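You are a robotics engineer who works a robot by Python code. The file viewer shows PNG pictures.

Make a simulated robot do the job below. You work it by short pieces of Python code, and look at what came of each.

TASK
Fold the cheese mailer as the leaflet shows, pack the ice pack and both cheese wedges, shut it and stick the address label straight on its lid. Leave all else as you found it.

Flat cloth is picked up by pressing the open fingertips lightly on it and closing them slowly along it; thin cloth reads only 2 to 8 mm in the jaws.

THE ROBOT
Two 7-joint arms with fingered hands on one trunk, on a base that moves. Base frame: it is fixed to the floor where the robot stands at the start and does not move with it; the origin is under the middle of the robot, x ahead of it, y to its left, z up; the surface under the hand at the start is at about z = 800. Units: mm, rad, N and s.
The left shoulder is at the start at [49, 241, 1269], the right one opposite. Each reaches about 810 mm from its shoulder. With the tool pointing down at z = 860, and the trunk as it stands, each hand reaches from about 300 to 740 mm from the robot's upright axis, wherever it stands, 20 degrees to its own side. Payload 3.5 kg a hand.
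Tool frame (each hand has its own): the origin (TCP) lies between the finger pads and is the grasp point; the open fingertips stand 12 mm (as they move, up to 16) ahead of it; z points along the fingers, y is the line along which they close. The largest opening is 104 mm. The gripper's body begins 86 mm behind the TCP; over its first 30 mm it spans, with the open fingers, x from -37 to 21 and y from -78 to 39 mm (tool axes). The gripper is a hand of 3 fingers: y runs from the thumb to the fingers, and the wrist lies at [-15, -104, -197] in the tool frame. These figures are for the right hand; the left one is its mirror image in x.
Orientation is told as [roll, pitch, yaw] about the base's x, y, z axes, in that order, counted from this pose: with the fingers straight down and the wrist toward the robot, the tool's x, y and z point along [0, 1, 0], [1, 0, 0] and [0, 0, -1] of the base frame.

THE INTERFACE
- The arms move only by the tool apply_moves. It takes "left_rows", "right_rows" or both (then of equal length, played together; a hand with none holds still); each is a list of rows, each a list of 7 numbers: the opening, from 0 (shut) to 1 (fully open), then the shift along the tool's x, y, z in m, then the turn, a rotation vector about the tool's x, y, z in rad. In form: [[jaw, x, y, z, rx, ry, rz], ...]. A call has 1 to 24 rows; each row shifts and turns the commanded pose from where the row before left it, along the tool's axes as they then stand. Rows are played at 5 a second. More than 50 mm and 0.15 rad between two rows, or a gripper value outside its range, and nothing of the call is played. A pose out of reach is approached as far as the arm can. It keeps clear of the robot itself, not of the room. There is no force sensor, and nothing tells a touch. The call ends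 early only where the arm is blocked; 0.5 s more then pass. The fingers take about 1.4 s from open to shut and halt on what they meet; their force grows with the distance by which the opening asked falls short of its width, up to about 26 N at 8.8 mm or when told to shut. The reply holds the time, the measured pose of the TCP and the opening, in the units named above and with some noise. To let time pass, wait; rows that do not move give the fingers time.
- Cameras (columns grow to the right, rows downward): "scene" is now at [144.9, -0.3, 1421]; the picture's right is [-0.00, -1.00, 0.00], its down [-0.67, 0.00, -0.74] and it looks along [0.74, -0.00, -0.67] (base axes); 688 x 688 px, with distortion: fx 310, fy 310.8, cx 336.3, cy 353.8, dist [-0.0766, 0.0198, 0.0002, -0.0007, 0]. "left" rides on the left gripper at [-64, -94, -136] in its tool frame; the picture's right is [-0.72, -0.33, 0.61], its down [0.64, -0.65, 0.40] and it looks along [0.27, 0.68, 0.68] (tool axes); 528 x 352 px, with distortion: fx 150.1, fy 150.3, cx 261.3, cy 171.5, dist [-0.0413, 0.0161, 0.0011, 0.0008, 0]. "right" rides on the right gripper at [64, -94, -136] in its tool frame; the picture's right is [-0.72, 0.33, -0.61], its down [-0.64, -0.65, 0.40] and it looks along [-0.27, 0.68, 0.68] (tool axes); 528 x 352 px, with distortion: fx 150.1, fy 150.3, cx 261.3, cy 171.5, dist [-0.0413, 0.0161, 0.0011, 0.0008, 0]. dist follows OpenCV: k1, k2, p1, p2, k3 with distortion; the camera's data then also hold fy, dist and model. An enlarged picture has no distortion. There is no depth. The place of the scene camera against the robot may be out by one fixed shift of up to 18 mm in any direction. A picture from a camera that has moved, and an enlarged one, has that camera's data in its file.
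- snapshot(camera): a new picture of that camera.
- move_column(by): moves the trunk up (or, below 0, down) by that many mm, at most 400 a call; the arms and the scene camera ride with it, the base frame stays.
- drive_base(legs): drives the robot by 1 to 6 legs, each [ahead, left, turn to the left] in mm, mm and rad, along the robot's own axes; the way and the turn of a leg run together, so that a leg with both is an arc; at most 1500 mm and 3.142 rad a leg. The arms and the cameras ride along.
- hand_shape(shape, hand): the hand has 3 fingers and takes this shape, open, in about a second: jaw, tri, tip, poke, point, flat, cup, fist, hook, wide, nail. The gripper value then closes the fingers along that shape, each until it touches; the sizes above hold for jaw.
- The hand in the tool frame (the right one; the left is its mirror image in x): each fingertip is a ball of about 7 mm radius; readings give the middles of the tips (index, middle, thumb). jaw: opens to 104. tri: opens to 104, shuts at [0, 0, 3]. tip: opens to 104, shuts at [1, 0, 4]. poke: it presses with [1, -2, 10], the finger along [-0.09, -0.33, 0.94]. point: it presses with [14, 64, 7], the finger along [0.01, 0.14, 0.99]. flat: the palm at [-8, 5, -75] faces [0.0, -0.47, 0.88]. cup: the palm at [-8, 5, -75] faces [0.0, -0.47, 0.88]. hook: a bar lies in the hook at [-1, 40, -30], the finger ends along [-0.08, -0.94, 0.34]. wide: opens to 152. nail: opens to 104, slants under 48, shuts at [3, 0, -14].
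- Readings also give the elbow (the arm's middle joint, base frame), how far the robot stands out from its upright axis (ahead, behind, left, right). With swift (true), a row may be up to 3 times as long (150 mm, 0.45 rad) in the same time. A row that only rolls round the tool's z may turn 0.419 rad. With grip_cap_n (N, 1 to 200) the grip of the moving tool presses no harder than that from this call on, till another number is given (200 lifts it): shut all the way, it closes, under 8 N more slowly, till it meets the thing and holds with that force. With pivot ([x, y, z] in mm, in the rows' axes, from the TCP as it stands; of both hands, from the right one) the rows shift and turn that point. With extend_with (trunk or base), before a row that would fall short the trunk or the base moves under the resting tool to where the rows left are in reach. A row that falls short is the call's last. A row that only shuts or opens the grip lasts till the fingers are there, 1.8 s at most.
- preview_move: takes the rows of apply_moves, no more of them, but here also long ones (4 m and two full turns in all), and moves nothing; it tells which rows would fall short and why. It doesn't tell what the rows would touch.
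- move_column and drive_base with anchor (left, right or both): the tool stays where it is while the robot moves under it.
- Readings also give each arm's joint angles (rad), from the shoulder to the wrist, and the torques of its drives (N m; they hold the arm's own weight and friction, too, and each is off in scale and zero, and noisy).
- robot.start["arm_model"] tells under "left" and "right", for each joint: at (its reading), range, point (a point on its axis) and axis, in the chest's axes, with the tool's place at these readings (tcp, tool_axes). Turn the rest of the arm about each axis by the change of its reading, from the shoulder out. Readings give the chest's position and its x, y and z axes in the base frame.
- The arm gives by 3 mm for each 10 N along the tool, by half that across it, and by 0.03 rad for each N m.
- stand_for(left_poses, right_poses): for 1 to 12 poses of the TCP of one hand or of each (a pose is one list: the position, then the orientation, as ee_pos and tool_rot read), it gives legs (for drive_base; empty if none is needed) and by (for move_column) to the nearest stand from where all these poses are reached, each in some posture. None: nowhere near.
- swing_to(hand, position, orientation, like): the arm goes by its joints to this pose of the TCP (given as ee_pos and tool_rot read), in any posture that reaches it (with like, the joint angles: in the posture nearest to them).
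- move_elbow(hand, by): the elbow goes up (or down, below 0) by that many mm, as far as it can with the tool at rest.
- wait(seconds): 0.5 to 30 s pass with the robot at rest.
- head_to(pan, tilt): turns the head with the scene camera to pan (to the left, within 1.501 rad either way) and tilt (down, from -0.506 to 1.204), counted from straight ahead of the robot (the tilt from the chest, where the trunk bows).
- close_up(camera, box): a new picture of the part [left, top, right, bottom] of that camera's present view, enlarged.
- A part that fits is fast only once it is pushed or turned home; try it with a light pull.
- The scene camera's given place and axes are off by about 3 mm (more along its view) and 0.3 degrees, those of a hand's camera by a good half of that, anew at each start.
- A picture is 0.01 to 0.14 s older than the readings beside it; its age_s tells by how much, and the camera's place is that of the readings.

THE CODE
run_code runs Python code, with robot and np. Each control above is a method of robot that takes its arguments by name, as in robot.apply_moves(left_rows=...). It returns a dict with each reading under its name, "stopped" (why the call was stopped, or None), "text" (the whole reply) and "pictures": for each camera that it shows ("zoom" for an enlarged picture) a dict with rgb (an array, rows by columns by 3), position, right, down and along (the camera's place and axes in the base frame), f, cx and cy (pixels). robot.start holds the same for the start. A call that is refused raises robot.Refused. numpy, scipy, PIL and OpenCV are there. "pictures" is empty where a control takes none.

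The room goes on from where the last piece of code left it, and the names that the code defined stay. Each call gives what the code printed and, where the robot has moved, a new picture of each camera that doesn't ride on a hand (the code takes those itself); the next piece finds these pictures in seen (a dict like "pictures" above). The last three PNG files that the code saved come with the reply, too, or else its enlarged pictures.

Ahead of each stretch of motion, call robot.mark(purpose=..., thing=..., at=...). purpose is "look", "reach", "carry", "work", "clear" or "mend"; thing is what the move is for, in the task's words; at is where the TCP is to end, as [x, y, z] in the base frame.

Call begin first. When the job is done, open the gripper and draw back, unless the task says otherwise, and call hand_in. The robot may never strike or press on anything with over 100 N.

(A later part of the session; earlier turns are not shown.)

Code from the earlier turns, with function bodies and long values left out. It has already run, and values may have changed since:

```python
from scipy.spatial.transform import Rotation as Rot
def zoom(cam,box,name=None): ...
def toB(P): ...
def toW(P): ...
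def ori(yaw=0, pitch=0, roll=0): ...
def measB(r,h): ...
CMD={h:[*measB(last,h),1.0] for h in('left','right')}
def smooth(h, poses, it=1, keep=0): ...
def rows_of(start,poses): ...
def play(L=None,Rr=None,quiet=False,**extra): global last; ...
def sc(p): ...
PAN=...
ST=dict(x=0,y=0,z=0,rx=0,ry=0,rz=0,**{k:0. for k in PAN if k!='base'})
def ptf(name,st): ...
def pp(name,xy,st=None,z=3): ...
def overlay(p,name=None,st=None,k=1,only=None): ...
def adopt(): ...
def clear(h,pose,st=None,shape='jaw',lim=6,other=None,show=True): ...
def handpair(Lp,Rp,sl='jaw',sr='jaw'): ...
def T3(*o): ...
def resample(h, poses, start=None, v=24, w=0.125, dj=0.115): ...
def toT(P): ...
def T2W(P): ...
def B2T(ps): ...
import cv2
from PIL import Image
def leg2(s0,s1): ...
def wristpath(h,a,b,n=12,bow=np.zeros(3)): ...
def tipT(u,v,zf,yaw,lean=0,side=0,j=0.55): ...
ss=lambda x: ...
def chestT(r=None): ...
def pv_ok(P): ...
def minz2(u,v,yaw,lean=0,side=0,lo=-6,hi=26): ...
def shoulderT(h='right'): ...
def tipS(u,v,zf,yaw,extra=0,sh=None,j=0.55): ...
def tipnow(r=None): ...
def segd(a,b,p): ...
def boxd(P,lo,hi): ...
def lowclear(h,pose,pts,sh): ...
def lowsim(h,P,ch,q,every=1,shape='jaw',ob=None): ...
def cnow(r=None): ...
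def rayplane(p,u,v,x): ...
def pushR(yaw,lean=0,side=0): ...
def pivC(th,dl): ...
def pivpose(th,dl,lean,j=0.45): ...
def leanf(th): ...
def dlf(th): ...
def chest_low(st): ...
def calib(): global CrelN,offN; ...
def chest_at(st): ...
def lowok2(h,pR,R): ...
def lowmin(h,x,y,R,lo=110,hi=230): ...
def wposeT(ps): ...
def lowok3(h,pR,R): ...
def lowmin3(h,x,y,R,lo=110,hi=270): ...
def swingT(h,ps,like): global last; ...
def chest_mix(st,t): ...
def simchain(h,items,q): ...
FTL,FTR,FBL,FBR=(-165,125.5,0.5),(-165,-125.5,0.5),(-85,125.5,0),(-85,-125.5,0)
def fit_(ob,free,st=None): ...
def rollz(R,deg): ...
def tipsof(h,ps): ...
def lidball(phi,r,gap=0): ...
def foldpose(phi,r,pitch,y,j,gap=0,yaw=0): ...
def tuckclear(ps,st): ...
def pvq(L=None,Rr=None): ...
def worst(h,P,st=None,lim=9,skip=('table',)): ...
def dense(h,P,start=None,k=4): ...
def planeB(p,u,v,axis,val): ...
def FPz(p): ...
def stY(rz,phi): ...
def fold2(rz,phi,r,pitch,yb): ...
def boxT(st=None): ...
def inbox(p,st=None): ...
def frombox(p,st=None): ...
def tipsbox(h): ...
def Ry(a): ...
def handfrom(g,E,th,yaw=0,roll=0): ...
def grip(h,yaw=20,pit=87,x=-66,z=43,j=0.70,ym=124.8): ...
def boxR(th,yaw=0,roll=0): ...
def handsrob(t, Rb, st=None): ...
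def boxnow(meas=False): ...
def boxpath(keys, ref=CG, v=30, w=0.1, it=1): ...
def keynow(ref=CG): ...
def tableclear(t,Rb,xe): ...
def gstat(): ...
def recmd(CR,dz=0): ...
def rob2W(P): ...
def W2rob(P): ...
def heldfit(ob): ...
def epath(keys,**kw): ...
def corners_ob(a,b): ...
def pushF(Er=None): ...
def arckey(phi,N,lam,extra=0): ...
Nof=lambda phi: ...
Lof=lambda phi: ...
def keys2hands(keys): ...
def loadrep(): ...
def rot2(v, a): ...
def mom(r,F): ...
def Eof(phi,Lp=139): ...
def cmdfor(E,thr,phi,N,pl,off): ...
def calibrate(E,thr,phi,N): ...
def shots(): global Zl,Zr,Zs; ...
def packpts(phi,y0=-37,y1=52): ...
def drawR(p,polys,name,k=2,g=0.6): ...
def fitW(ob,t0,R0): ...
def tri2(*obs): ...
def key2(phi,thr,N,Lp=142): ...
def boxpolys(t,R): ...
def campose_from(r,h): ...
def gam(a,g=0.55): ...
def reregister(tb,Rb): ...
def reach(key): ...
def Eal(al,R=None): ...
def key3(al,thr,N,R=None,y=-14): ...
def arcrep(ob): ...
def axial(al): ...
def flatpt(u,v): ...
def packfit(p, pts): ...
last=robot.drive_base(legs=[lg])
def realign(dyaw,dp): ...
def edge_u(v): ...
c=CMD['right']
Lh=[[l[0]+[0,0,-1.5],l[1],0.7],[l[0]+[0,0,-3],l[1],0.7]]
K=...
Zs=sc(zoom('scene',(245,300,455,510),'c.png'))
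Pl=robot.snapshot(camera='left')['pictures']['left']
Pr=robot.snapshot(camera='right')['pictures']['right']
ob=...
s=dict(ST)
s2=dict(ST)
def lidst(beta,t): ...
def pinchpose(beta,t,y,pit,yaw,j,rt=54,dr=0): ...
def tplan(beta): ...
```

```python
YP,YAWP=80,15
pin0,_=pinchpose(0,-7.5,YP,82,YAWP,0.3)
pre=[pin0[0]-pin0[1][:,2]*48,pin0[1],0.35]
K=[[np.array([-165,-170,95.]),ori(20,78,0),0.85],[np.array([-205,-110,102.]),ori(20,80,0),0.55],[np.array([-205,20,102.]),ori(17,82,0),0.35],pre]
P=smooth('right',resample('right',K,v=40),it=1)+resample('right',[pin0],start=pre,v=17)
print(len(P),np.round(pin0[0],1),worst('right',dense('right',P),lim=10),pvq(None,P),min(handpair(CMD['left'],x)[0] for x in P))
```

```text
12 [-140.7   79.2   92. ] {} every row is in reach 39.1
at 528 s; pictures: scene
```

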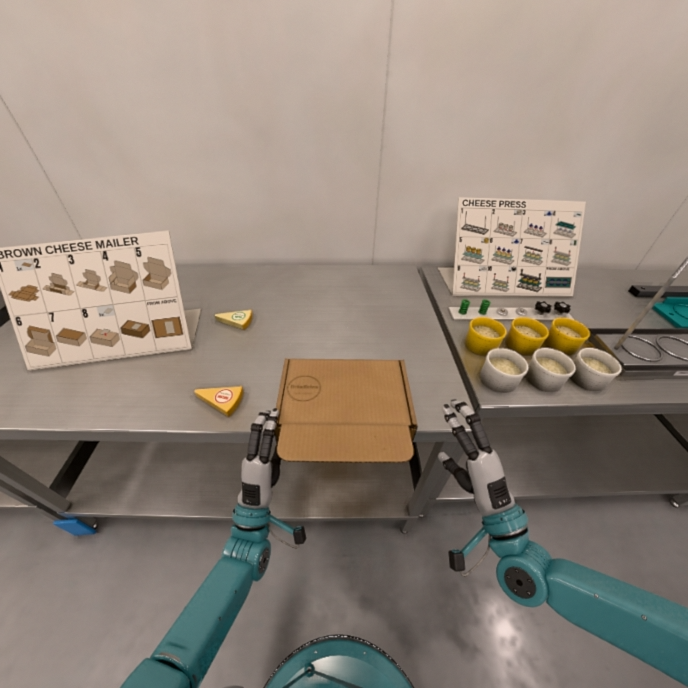

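```python
robot.mark(purpose='reach',thing='tuck flap of the mailer lid',at=[float(v) for v in toW(pin0[0])])
play(None,P,quiet=True)
for h in CMD: print(h,tipsbox(h),np.round(measB(last,h)[0]-CMD[h][0],1),np.round(last[h+'_joint angles'],2))
Zs=sc(zoom('scene',(245,340,415,510))); overlay(Zs,'c.png',only=('lid','tuck','topL','topR'))
Zr=zoom('right',(160,100,360,260)); Zl=zoom('left',(200,20,400,220))
for z_,n_ in ((Zr,'b.png'),(Zl,'a.png')):
    q=dict(z_); q['rgb']=gam(z_['rgb'],0.6); overlay(q,n_,k=2,only=('tuck',))
```

```text
left [[-62.8, 125.5, 87.4], [-59.9, 142.2, 77.5], [-62.6, 123.4, -5.4]] [-0.1  1.   1.6] [ 0.13 -0.03 -0.25  1.03  0.09  1.18 -0.  ]
right [[-131.5, 85.7, 112.1], [-127.8, 69.5, 113.1], [-136.3, 78.9, 70.4]] [ 3.8 -0.4  1.2] [ 0.29  0.07 -1.2   1.36  1.04  1.14 -1.02]
at 531 s; pictures: scene, c.png, b.png, a.png
```

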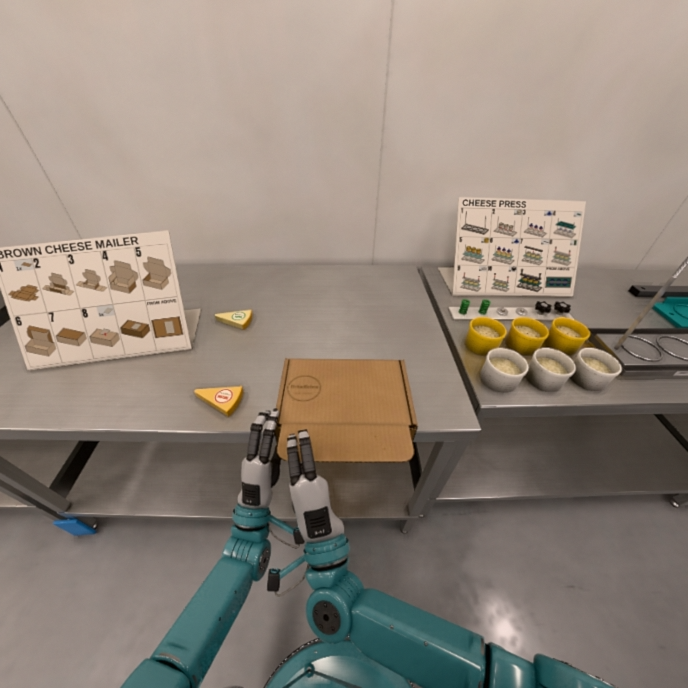

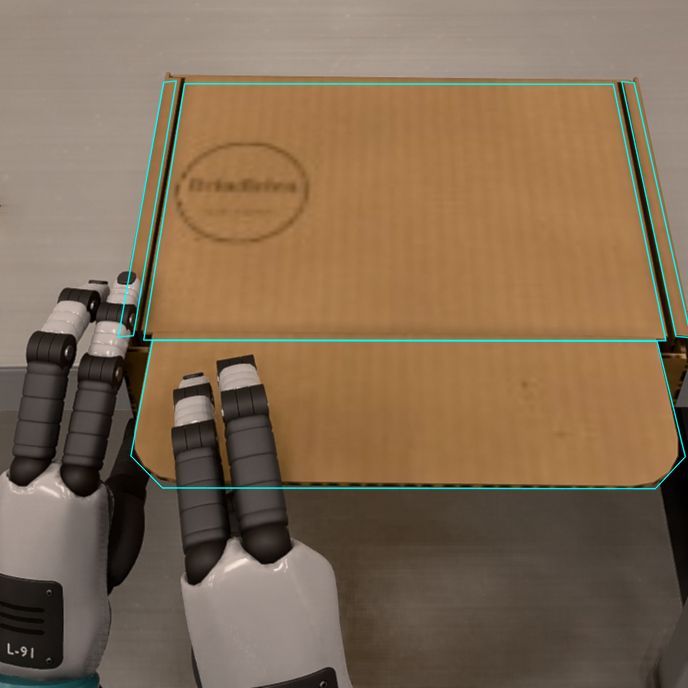

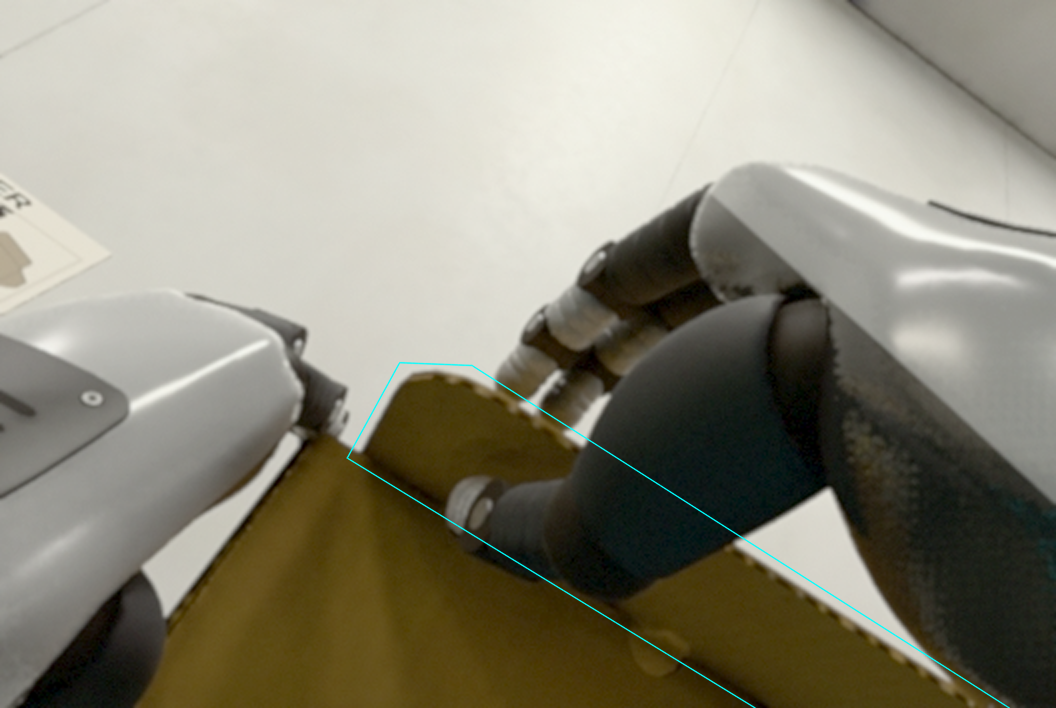

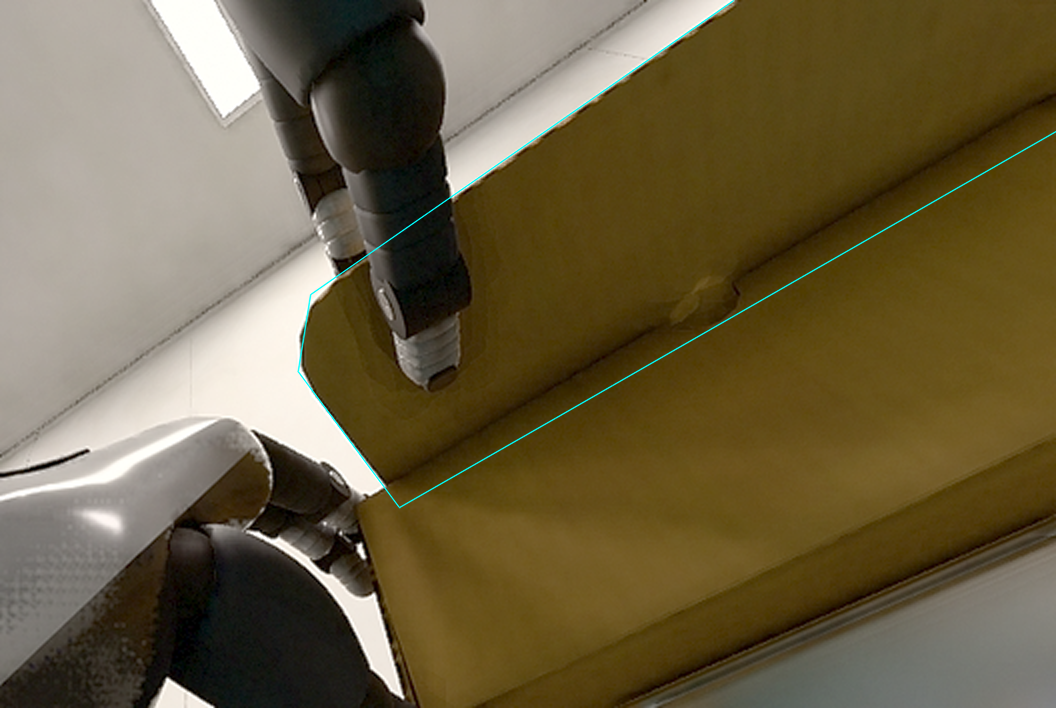

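```python
CMD['right'][0]=CMD['right'][0]+np.array([3.5,-0.3,0.8])
RTP=50.5
def tplan(beta): return float(np.interp(beta,[0,20,35,50,135],[-7.5,-3,6,18,100]))
def pplan(beta): return float(np.interp(beta,[0,30,50,135],[82,84,87,85]))
def stroke(bs,dr=0): return [pinchpose(b,tplan(b),YP,pplan(b),YAWP,0.0,RTP,dr)[0] for b in bs]
p0=pinchpose(0,-7.5,YP,82,YAWP,0.0,RTP)[0]; print(np.round(p0[0]-CMD['right'][0],1))
P=[[p0[0],p0[1],0.15],[p0[0],p0[1],0.0],[p0[0],p0[1],0.0]]+stroke((2,6,12,19,26,33,40,45),0.8)
robot.mark(purpose='work',thing='mailer lid: open it and fold its tuck',at=[float(v) for v in toW(stroke((135,))[0][0])])
play(None,P,quiet=True,grip_cap_n=26)
for h in CMD: print(h,tipsbox(h),last[h+'_finger_gap'],np.round(measB(last,h)[0]-CMD[h][0],1))
def look3(st,sb=(235,290,455,510)):
    global Zs,Pl,Pr
    Zs=sc(zoom('scene',sb)); overlay(Zs,'c.png',st=st,only=('lid','tuck','topL','topR','front'))
    Pl=robot.snapshot(camera='left')['pictures']['left']; Pr=robot.snapshot(camera='right')['pictures']['right']
    for z_,n_ in ((Pr,'b.png'),(Pl,'a.png')):
        q=dict(z_); q['rgb']=gam(z_['rgb'],0.6); overlay(q,n_,st=st,k=2,only=('tuck','lid','front'))
look3(lidst(45,tplan(45)))
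```

```text
[-0.   0.3 -1.3]
left [[-64.0, 125.5, 86.8], [-61.2, 142.4, 78.0], [-65.3, 124.3, -5.0]] 82.0 [-1.2  1.2  2.1]
right [[-78.8, 84.8, 230.6], [-76.6, 66.8, 229.0], [-80.5, 78.0, 218.5]] 0.0 [-0.3 -1.5 -0.5]
at 535 s; pictures: scene, c.png, b.png, a.png
```

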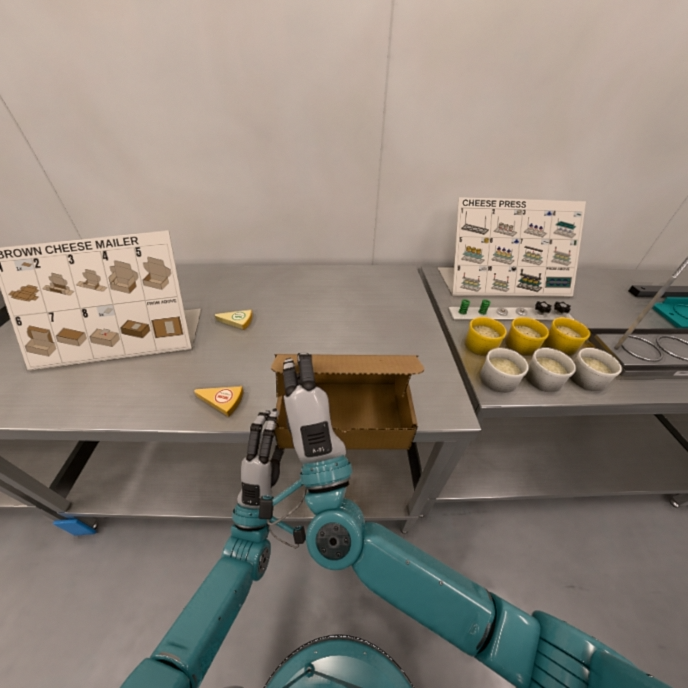

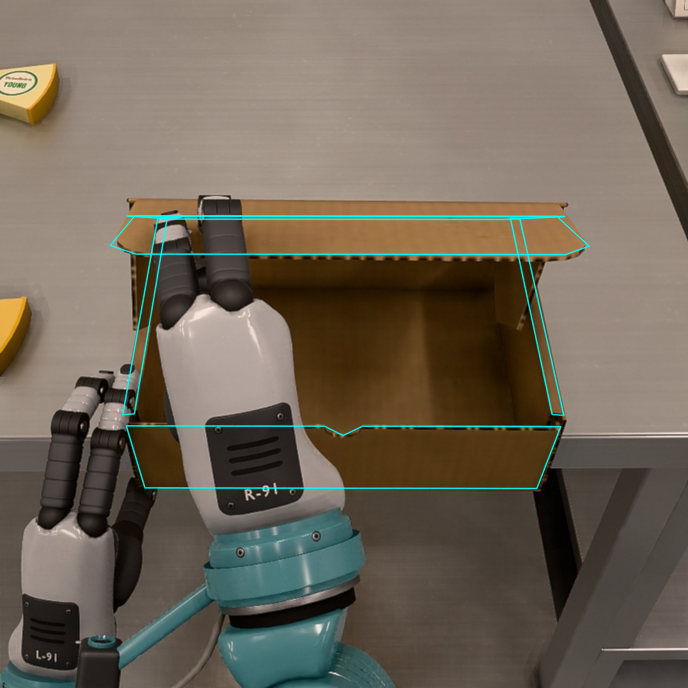

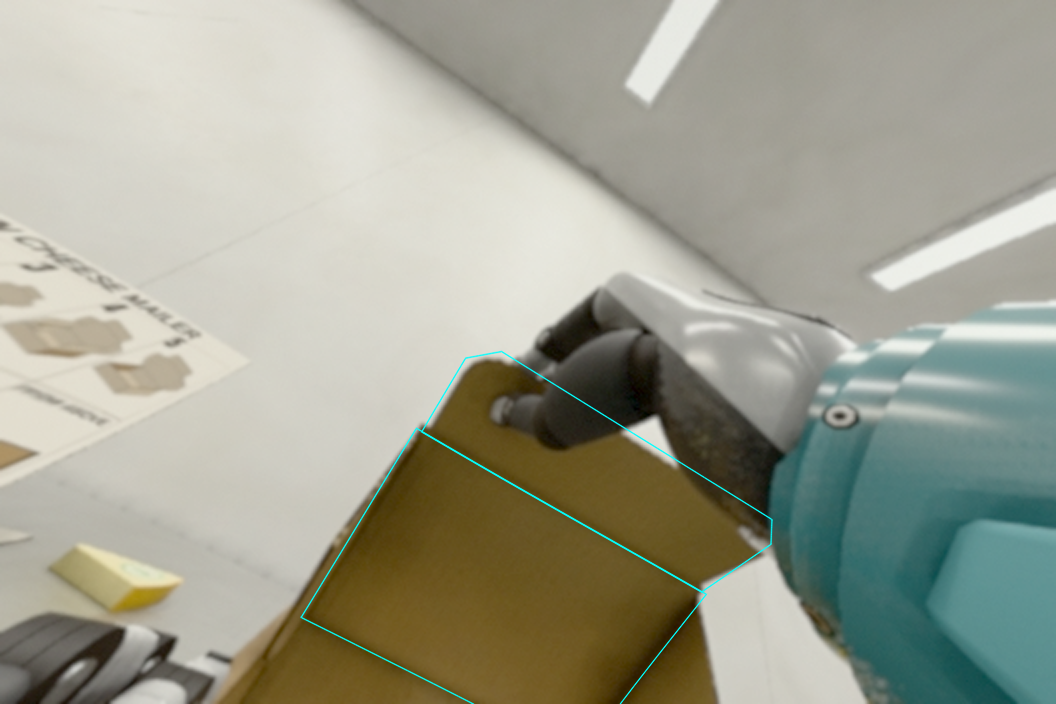

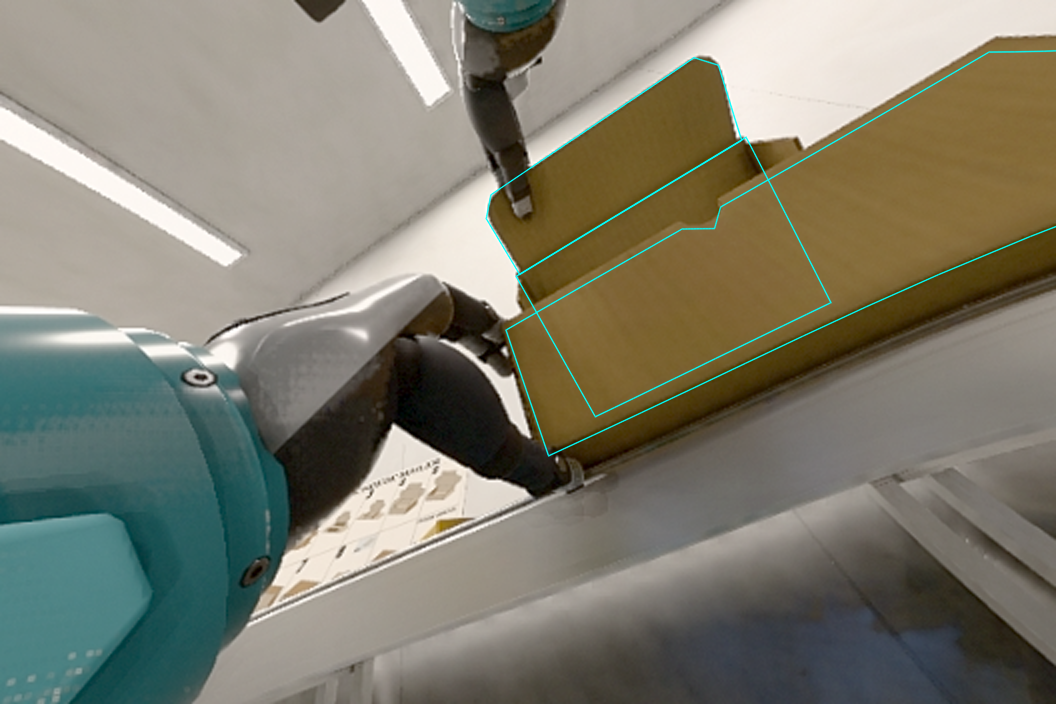

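```python
s=lidst(45,20)
ob=[((Zs,127,199),'lid',(331,117,0)),((Zs,568,203),'lid',(331,-117,0)),((Zs,117,243),'tuck',(392,113,0)),((Zs,586,249),'tuck',(392,-113,0)),
    ((Pr,423/2,430/2),'lid',(331,117,3)),((Pr,466/2,368/2),'tuck',(392,113,3)),((Pl,718/2,66/2),'tuck',(392,-113,3)),((Pl,487/2,217/2),'tuck',(392,113,3)),((Pl,743/2,139/2),'lid',(331,-117,3)),
    ((Zs,561,428),'front',FTR),((Zs,536,490),'front',FBR),((Pl,996/2,36/2),'front',FTR)]
fit_(ob,['x','y','rz','back','lid','tuck','front'],s); print('beta',round(180-s['back']-s['lid'],1))
R_,t_=ptf('tuck',s); p,R=measB(last,'right'); print('pin on tuck',np.round((p+R@[0,0,3.3]-t_)@R_-[331,0,0],1),last['right_fingertips'])
```

```text
{'x': 2.3, 'y': -1.7, 'rz': -0.3, 'back': 94.0, 'lid': 39.5, 'tuck': 23.0, 'front': 84.3} res [1.59 0.7  1.77 2.33 3.39 2.94 2.95 2.28 1.   1.6  1.55 2.2 ]
beta 46.5
pin on tuck [53.5 79.6  0. ] [[6.1, 5.7, 4.9], [-11.9, 4.1, 2.7], [-0.2, -6.6, 2.4]]
at 535 s; pictures: none, as the robot has not moved
```

```python
ST.update(x=1.5,y=-1.5,rz=-0.3,front=85.5)
def lidst(beta,t):
    bk=float(np.interp(beta,[46,70,110],[93.7,93,90])); return dict(ST,back=bk,lid=180-bk-beta,tuck=t)
RTP=53.5; YP=79.6
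def tplan(beta): return float(np.interp(beta,[46.5,135],[23,108]))
def pplan(beta): return float(np.interp(beta,[46.5,70,135],[86.5,89,85]))
print(np.round(stroke((46.5,))[0][0]-measB(last,'right')[0],1))
bs=[52,59,66,74,82,90,99,108,117,126,132,135]; P=stroke(bs)
print(worst('right',P,[lidst(b,tplan(b)) for b in bs],lim=20),min(handpair(CMD['left'],x)[0] for x in P),pvq(None,P))
lo=toT(toW([-92,-132,0])); hi=toT(toW([88,132,86])); OBX={'box':(np.minimum(lo,hi),np.maximum(lo,hi))}
q=lowsim('right',[B2T(x) for x in P],chestT(),last['right_joint angles'],every=3,ob=OBX)
```

```text
[-1.1  0.  -1.4]
{'mtip-tuck': -0.1, 'itip-tuck': -2.2, 'ttip-tuck': -1.6, 'index-tuck': -2.0, 'middle-tuck': 0.3, 'thumb-tuck': 0.4} 57.1 every row is in reach
0 [ 0.43  0.07 -1.03  1.67  1.23  0.84 -1.27] 0.0 el [ -347. -1274.   915.] {}
3 [ 0.58  0.02 -0.97  1.54  1.27  0.79 -1.2 ] 0.0 el [ -304. -1262.   934.] {}
6 [ 0.77 -0.03 -0.94  1.27  1.28  0.76 -1.04] 0.0 el [ -257. -1246.   968.] {'box': ('flange', 50)}
9 [ 1.   -0.16 -1.02  0.7   1.19  0.87 -0.64] 0.0 el [ -215. -1206.  1022.] {'box': ('flange', 19)}
11 [ 1.14 -0.34 -1.1   0.2   1.12  0.98 -0.34] 2.1 el [ -209. -1154.  1064.] {'box': ('flange', 5)}
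at 535 s; pictures: scene
```

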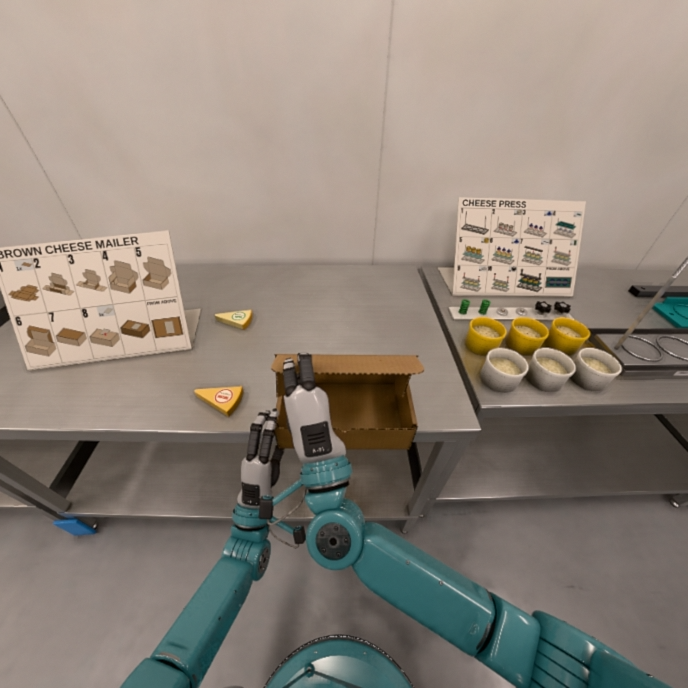

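```python
def tplan(beta): return float(np.interp(beta,[46.5,131],[23,106]))
def pplan(beta): return float(np.interp(beta,[46.5,70,131],[86.5,89,84]))
bs=[52,59,66,74,82,90,99,108,117,125,131]; P=stroke(bs)
play(None,P,quiet=True)
for h in CMD: print(h,tipsbox(h),last[h+'_finger_gap'],np.round(measB(last,h)[0]-CMD[h][0],1))
look3(lidst(131,106),sb=(225,250,465,490))
```

```text
left [[-68.4, 126.9, 81.0], [-64.3, 144.4, 79.6], [-69.1, 124.9, -5.3]] 69.5 [-1.8  1.3  0.4]
right [[144.0, 80.1, 237.9], [145.3, 62.8, 238.5], [142.0, 72.9, 227.2]] 0.0 [-0.5 -6.   3.2]
at 538 s; pictures: scene, c.png, b.png, a.png
```

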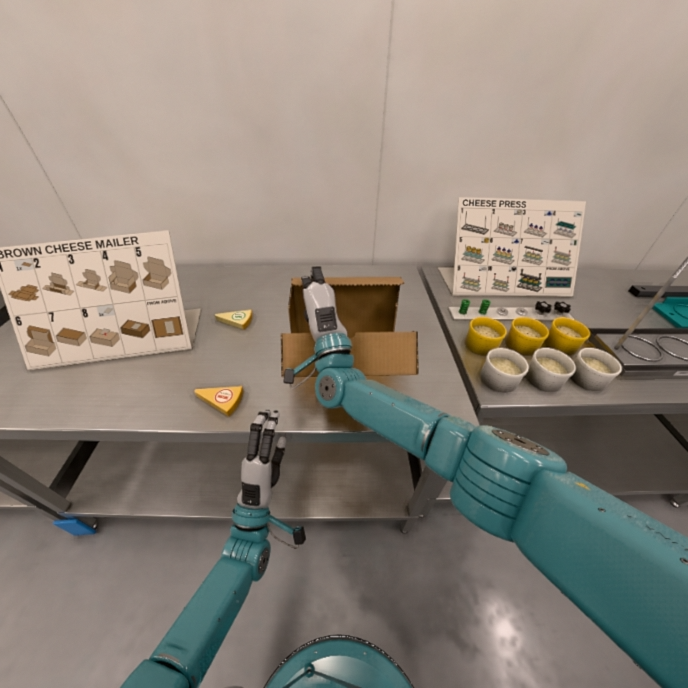

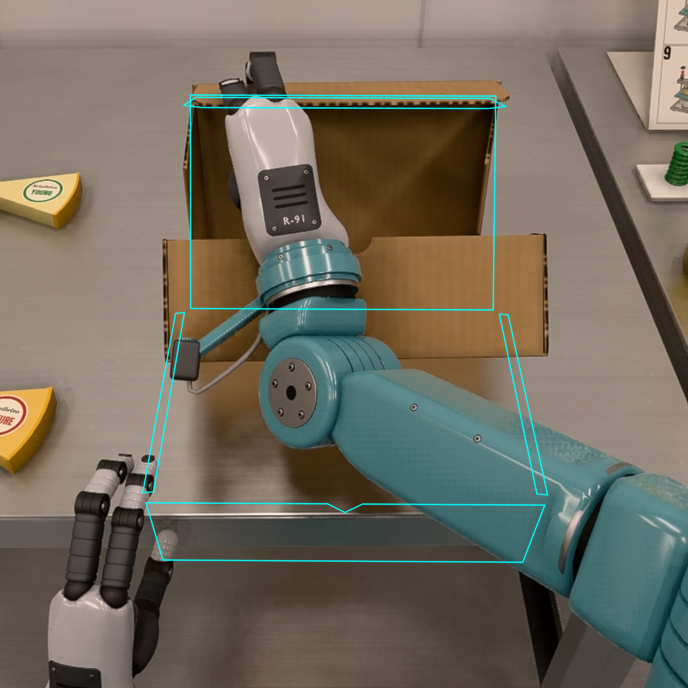

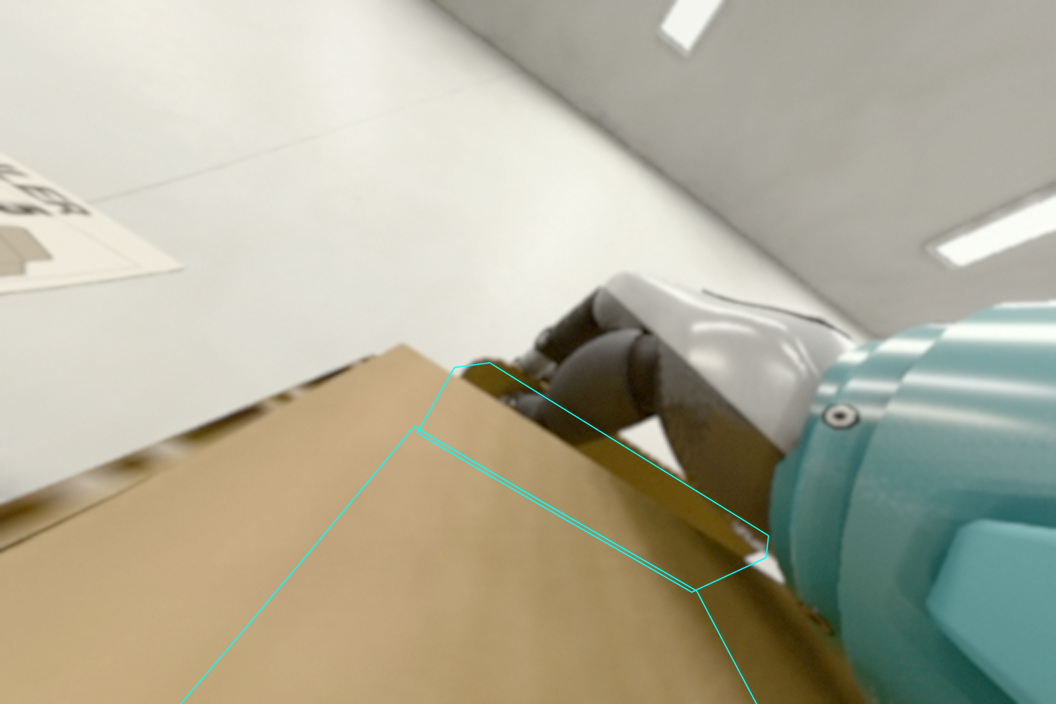

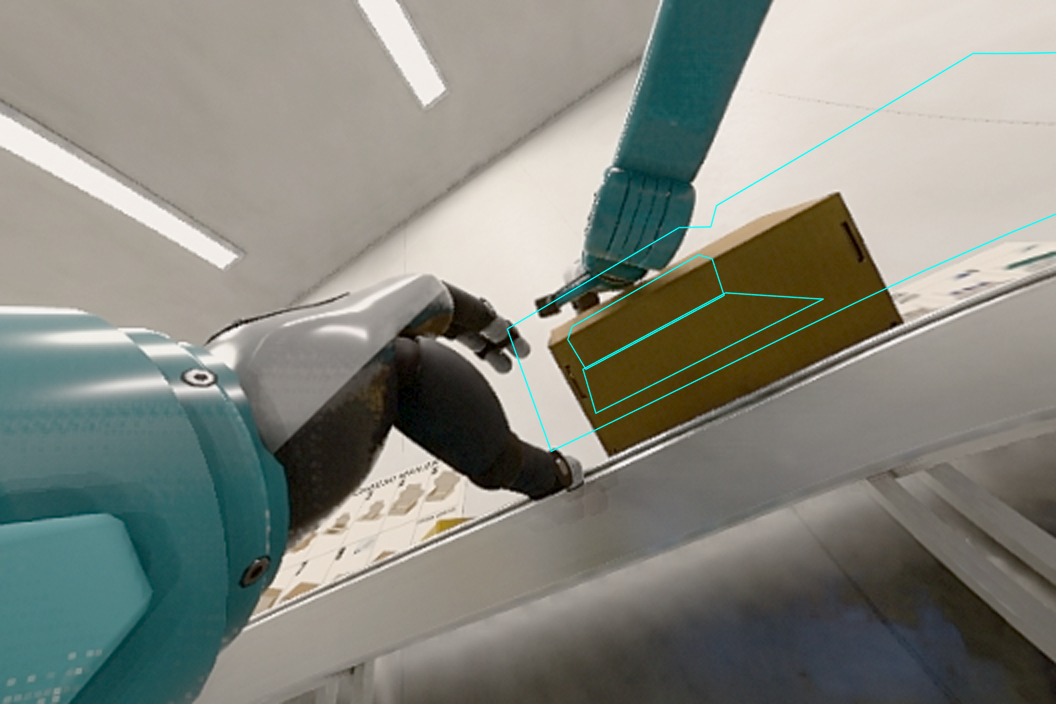

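```python
s=dict(ST,x=60,z=55,ry=40,back=89,lid=0,tuck=90)
ob=[((Zs,167,240),'front',FTL),((Zs,543,235),'front',FTR),((Zs,545,356),'front',FBR),((Pl,838/2,192/2),'base',(-86,-129.5,0)),((Pl,549/2,346/2),'base',(-86,129.5,0)),((Pr,404/2,343/2),'front',FTL),
    ((Zs,192,83),'lid',(331,117,0)),((Zs,501,81),'lid',(331,-117,0)),((Zs,509,97),'tuck',(392,-113,0)),((Pr,466/2,366/2),'tuck',(392,113,3)),((Pl,857/2,242/2),'base',(-45,-122,0)),((Pl,573/2,382/2),'base',(-45,122,0))]
fit_(ob,['x','y','z','rz','rx','ry','lid','tuck'],s); print('beta',round(180-s['back']-s['lid'],1))
print('rear edge',np.round(pp('base',[(86,129,0),(86,-129,0)],s),1).tolist(),'front top',np.round(pp('front',FTL,s),1))
R_,t_=ptf('tuck',s); p,R=measB(last,'right'); print('pin on tuck',np.round((p+R@[0,0,3.3]-t_)@R_-[331,0,0],1),last['right_fingertips'])
clear('right',[p,R,0.0],s,lim=12)
overlay(Zs,'c.png',st=s,only=('lid','tuck','topL','topR','front','base')); q=dict(Pl); q['rgb']=gam(Pl['rgb'],0.6); overlay(q,'a.png',st=s,k=2,only=('tuck','lid','front','base'))
```

```text
{'x': 58.2, 'y': -8.5, 'z': 59.7, 'rz': 2.1, 'rx': 0.6, 'ry': 46.1, 'lid': 40.5, 'tuck': 79.2} res [0.87 1.12 1.4  1.01 2.11 1.8  0.88 1.82 2.33 0.44 2.23 2.49]
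beta 50.5
rear edge [[114.1, 122.6, -1.3], [121.5, -135.3, -3.3]] front top [ 49.1 115.9 183.4]
pin on tuck [51.8 78.5  1.2] [[6.3, 5.0, 4.7], [-10.8, 5.3, 1.7], [-0.2, -6.0, 2.1]]
{'ttip-tuck': -1.6, 'itip-tuck': -1.2, 'thumb-tuck': -0.5, 'mtip-tuck': 0.0, 'index-tuck': 0.1, 'middle-tuck': 1.8, 'flange-front': 7.3, 'cam-front': 10.8}
at 538 s; pictures: c.png, a.png
```

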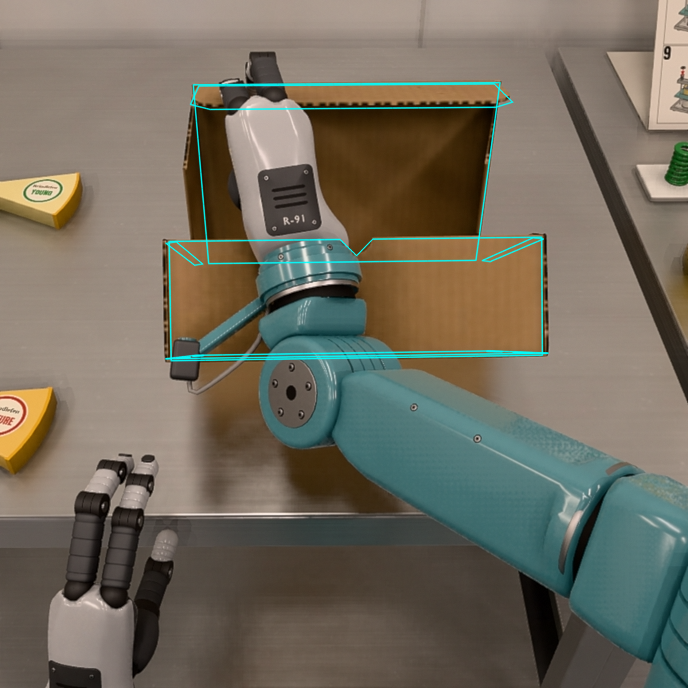

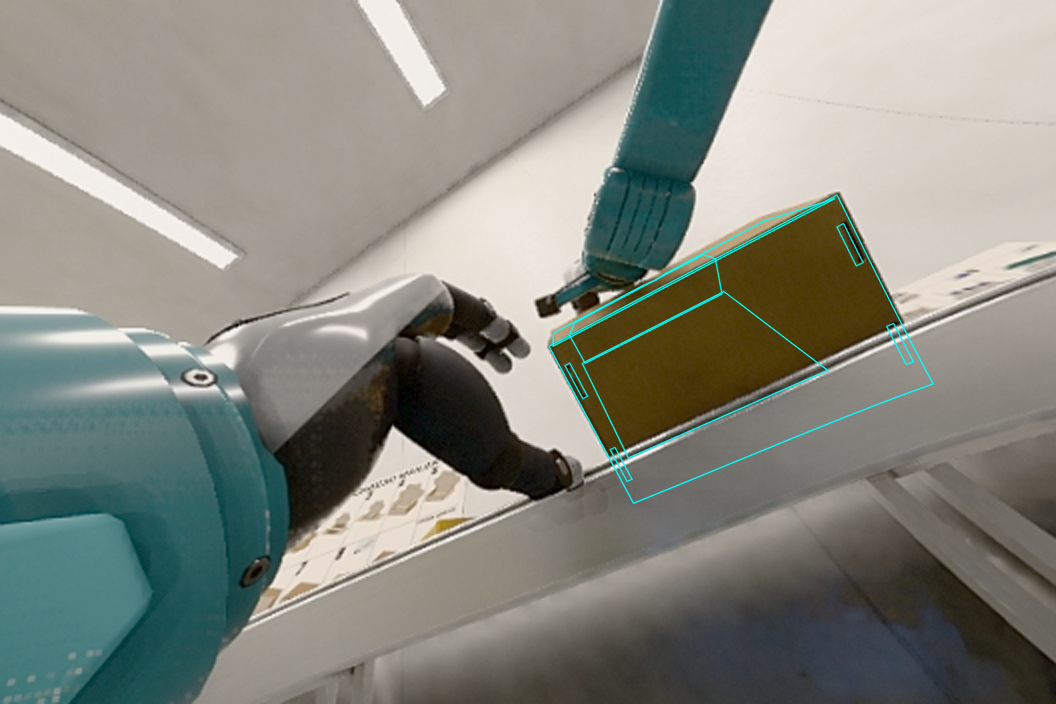

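```python
S_t=dict(s); re_=pp('base',(86,0,0),S_t); re_[2]=0
def tiltst(psi,t,beta=50.5):
    R=Rot.from_euler('xyz',[0,psi,2.1],degrees=True).as_matrix(); o=re_-R@np.array([86,0,0.])
    return dict(S_t,x=o[0],y=o[1],z=o[2],rx=0,ry=psi,rz=2.1,back=89,lid=91-beta,tuck=t)
def pin_st(st,pit,j=0.0):
    c=pp('tuck',[(331+51.8,78.5,1.5)],st); R=ori(YAWP,pit,0); return [c-R@np.array([0,0,3.3]),R,j]
a0=pin_st(tiltst(46.1,79.2),84); pm=measB(last,'right')[0]; print(np.round(a0[0]-pm,1))
CMD['right'][0]=CMD['right'][0]+np.array([0,-3.5,1.5]); d0=CMD['right'][0]-a0[0]; print(np.round(d0,1))
psis=[43,38,32,25,18,12,7,3,0.5,-0.8]; sts=[tiltst(max(p_,0),np.interp(p_,[0,46],[55,79]),50.5+min(p_,0)*1.5) for p_ in psis]
P=[pin_st(st_,np.interp(p_,[0,46],[91,84])) for st_,p_ in zip(sts,psis)]
for x,p_ in zip(P,psis): x[0]=x[0]+d0*max(p_,0)/46
print([np.round(x[0]).astype(int).tolist() for x in P]); print([{k:v for k,v in worst('right',[x],[st_],lim=25).items() if 'tuck' not in k} for x,st_ in zip(P[:4],sts)])
l=CMD['left']; KL=[[l[0]+[-18,18,4],l[1],0.8],[l[0]+[-22,50,30],ori(-25,78,0),0.7],[np.array([-75,205,120.]),ori(-50,55,0),0.5]]
PL=smooth('left',resample('left',KL,v=26,w=0.13))
n=max(len(PL),len(P)); print(len(PL),min(handpair(PL[min(i,len(PL)-1)],P[min(i,len(P)-1)])[0] for i in range(n)),pvq(PL,P))
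print(np.round(toB(T2W([90,-768,0])),1),worst('left',PL,sts[-1],lim=25))
```

```text
[-0.8  1.9  1.4]
[ 1.3  0.6 -3.1]
[[130, 72, 236], [110, 72, 239], [85, 71, 241], [56, 70, 239], [27, 68, 234], [2, 67, 227], [-17, 67, 220], [-33, 66, 212], [-42, 66, 207], [-46, 65, 203]]
[{'flange-base': 18.9, 'cam-base': 21.2, 'thumb-front': 24.8, 'flange-front': 11.1, 'palm-front': 16.0, 'cam-front': 17.6, 'cam-feL': 21.9, 'cam-sideL': 23.3}, {'flange-front': 21.5}, {}, {}]
9 52.8 every row is in reach
[ 32.4 276.8   0. ] {'ttip-base': 23.9, 'itip-front': 24.0, 'itip-feL': 24.0, 'ttip-sideL': 22.4, 'itip-sideL': 22.5}
at 538 s; pictures: scene
```

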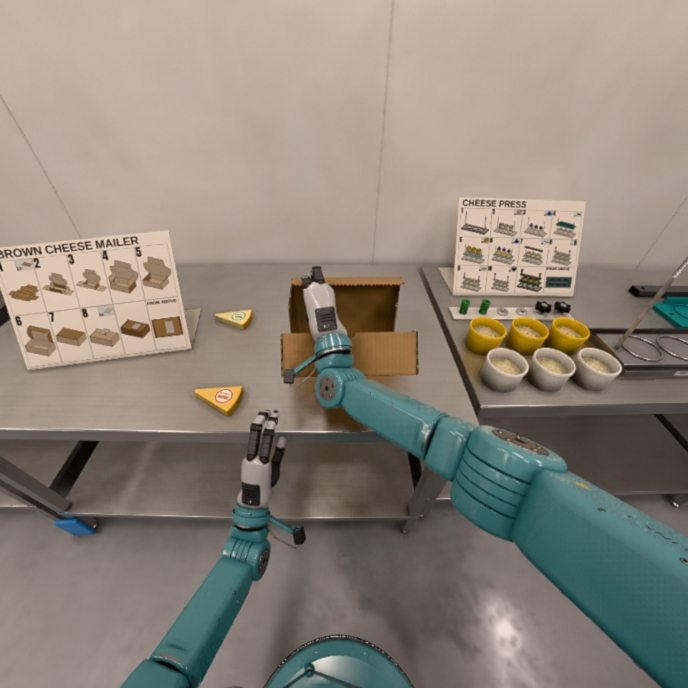

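```python
import inspect
robot.mark(purpose='mend',thing='cheese mailer (let it down flat again)',at=[float(x) for x in toW(P[-1][0])])
play(PL,P)
S1=dict(sts[-1])
look3(S1,(215,300,475,560))
```

```text
left tcp [-76.75 206.49 119.3 ] err [-1.75  1.49 -0.7 ] rot err deg [-0.65  0.22  0.45] gap 52.1 q [ 0.33  1.03 -0.67  1.75  0.06  0.47  0.85]
right tcp [-47.94  65.28 201.5 ] err [-1.71 -0.19 -1.12] rot err deg [ 0.11 -0.05 -0.79] gap 0.0 q [ 0.78  0.16 -1.47  1.44  1.47  1.29 -1.11]
at 540 s; pictures: scene, c.png, b.png, a.png
```

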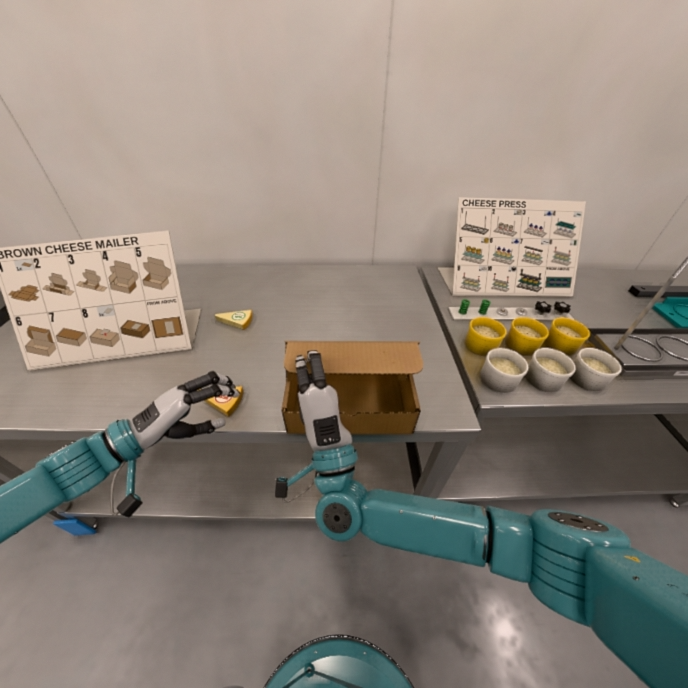

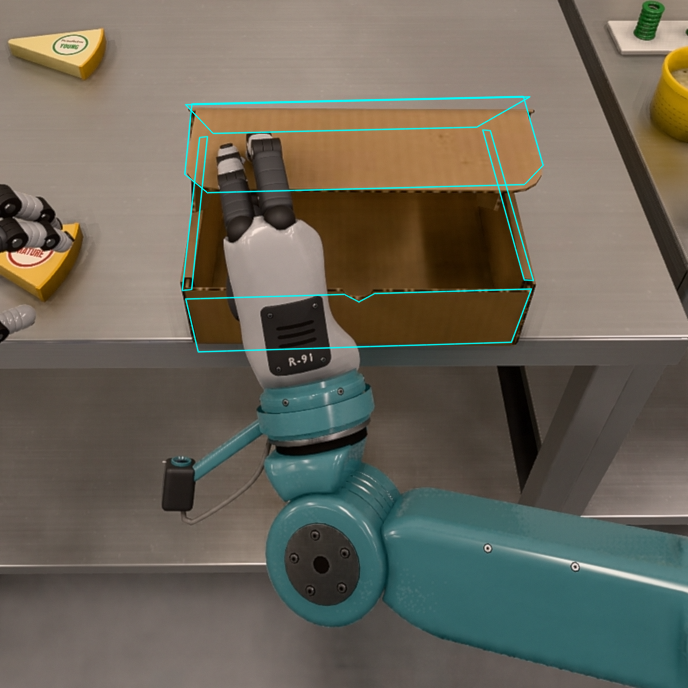

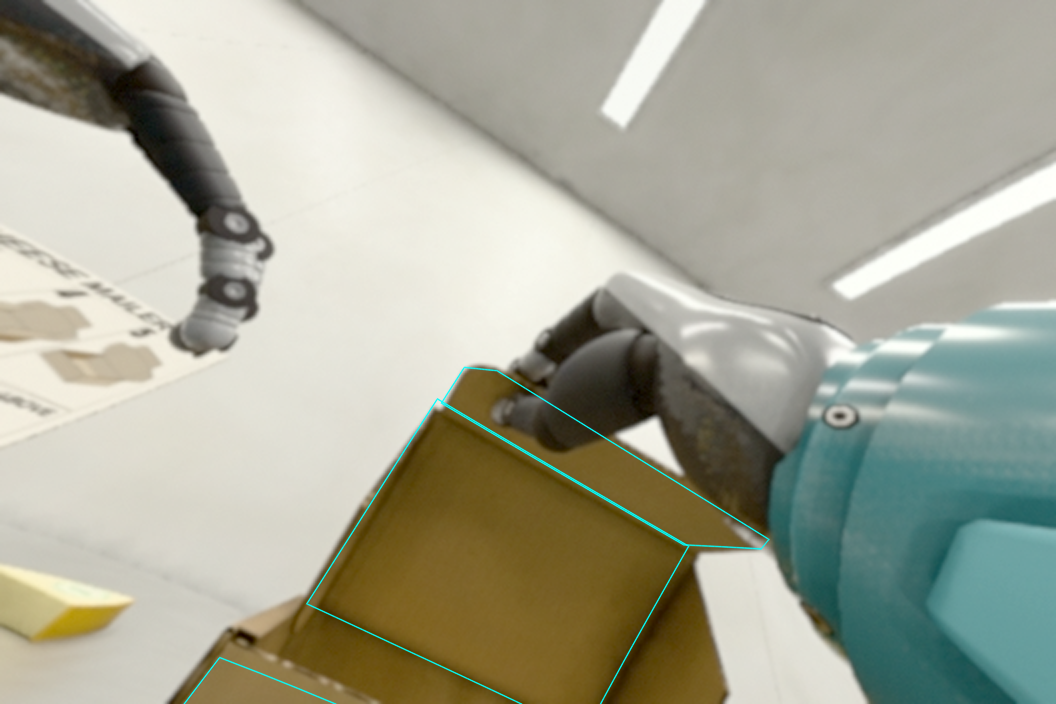

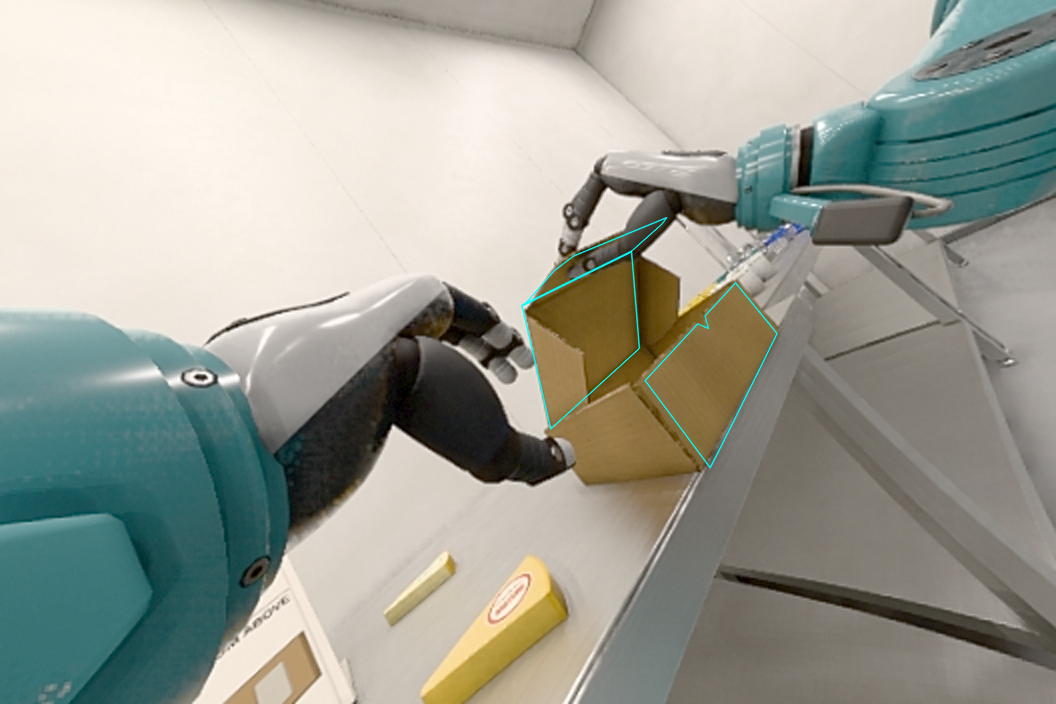

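```python
Z1=sc(zoom('scene',(270,330,435,445))); Image.fromarray(gam(Z1['rgb'],0.7)).save('a.png'); print(Z1['rgb'].shape)
Z2=zoom('left',(250,90,410,250)); Image.fromarray(gam(Z2['rgb'],0.8)).save('b.png'); print(Z2['rgb'].shape)
print(FTL,FTR,FBL,FBR)
for n in PAN: print(n,PAN[n][0],np.round(PAN[n][2]).tolist())
```

```text
(688, 688, 3)
(354, 528, 3)
(-165, 125.5, 0.5) (-165, -125.5, 0.5) (-85, 125.5, 0) (-85, -125.5, 0)
base None [[-85, -129], [-85, 129], [85, 129], [85, -129]]
front base [[-85.0, -126.0], [-165.0, -126.0], [-165.0, -11.0], [-154.0, 0.0], [-165.0, 11.0], [-165.0, 126.0], [-85.0, 126.0]]
back base [[85.0, -126.0], [167.0, -126.0], [167.0, 126.0], [85.0, 126.0]]
lid back [[167, -117], [331, -117], [331, 117], [167, 117]]
tuck lid [[331, -113], [392, -113], [407, -98], [407, 98], [392, 113], [331, 113]]
feL front [[-87.0, 126.0], [-87.0, 202.0], [-90.0, 205.0], [-148.0, 205.0], [-160.0, 180.0], [-163.0, 126.0]]
beL back [[87.0, 126.0], [87.0, 202.0], [90.0, 205.0], [150.0, 205.0], [161.0, 180.0], [164.0, 126.0]]
sideL base [[-86, 129], [-86, 210], [86, 210], [86, 129]]
topL sideL [[-82, 210], [-82, 217], [82, 217], [82, 210]]
inL topL [[-82, 217], [-79, 296], [-61, 296], [-59, 299], [-31, 299], [-29, 296], [29, 296], [31, 299], [59, 299], [61, 296], [79, 296], [82, 217]]
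wingL lid [[168, 117], [171, 132], [180, 147], [200, 166], [239, 190], [300, 190], [324, 120]]
feR front [[-87.0, -126.0], [-87.0, -202.0], [-90.0, -205.0], [-148.0, -205.0], [-160.0, -180.0], [-163.0, -126.0]]
beR back [[87.0, -126.0], [87.0, -202.0], [90.0, -205.0], [150.0, -205.0], [161.0, -180.0], [164.0, -126.0]]
sideR base [[-86, -129], [-86, -210], [86, -210], [86, -129]]
topR sideR [[-82, -210], [-82, -217], [82, -217], [82, -210]]
inR topR [[-82, -217], [-79, -296], [-61, -296], [-59, -299], [-31, -299], [-29, -296], [29, -296], [31, -299], [59, -299], [61, -296], [79, -296], [82, -217]]
wingR lid [[168, -117], [171, -132], [180, -147], [200, -166], [239, -190], [300, -190], [324, -120]]
at 540 s; pictures: a.png, b.png
```

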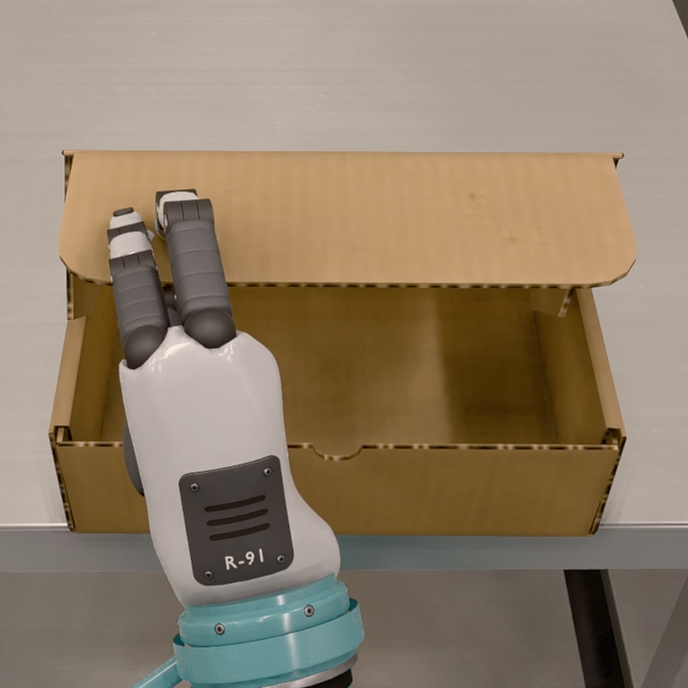

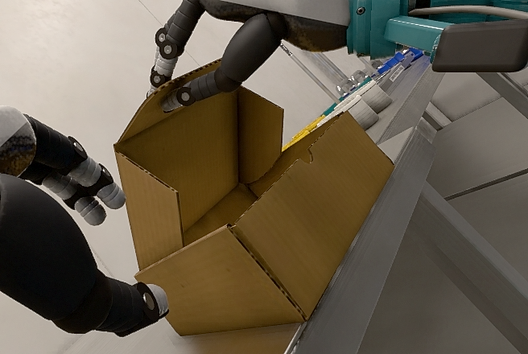

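```python
ob=[((Z1,57,445),'front',FTL),((Z1,619,449),'front',FTR),((Z1,76,531),'front',FBL),((Z1,588,534),'front',FBR),
    ((Z1,63,151),'lid',(331,117,0)),((Z1,624,154),'lid',(331,-117,0)),((Z1,90,282),'tuck',(407,98,0)),((Z1,605,284),'tuck',(407,-98,0)),
    ((Z2,231,226),'front',FTL),((Z2,305,319),'front',FBL),((Z2,347,110),'front',FTR),((Z2,394,163),'front',FBR)]
r=fit_(ob,['x','y','rz','lid','tuck','ry','z'],S1); print(r)
```

```text
{'x': 35.7, 'y': -12.7, 'rz': -0.8, 'lid': 46.6, 'tuck': 44.4, 'ry': 0.5, 'z': 1.5} res [1.76 0.38 0.2  1.71 0.94 0.8  1.4  1.9  2.38 1.78 0.76 3.16]
None
at 540 s; pictures: none, as the robot has not moved
```

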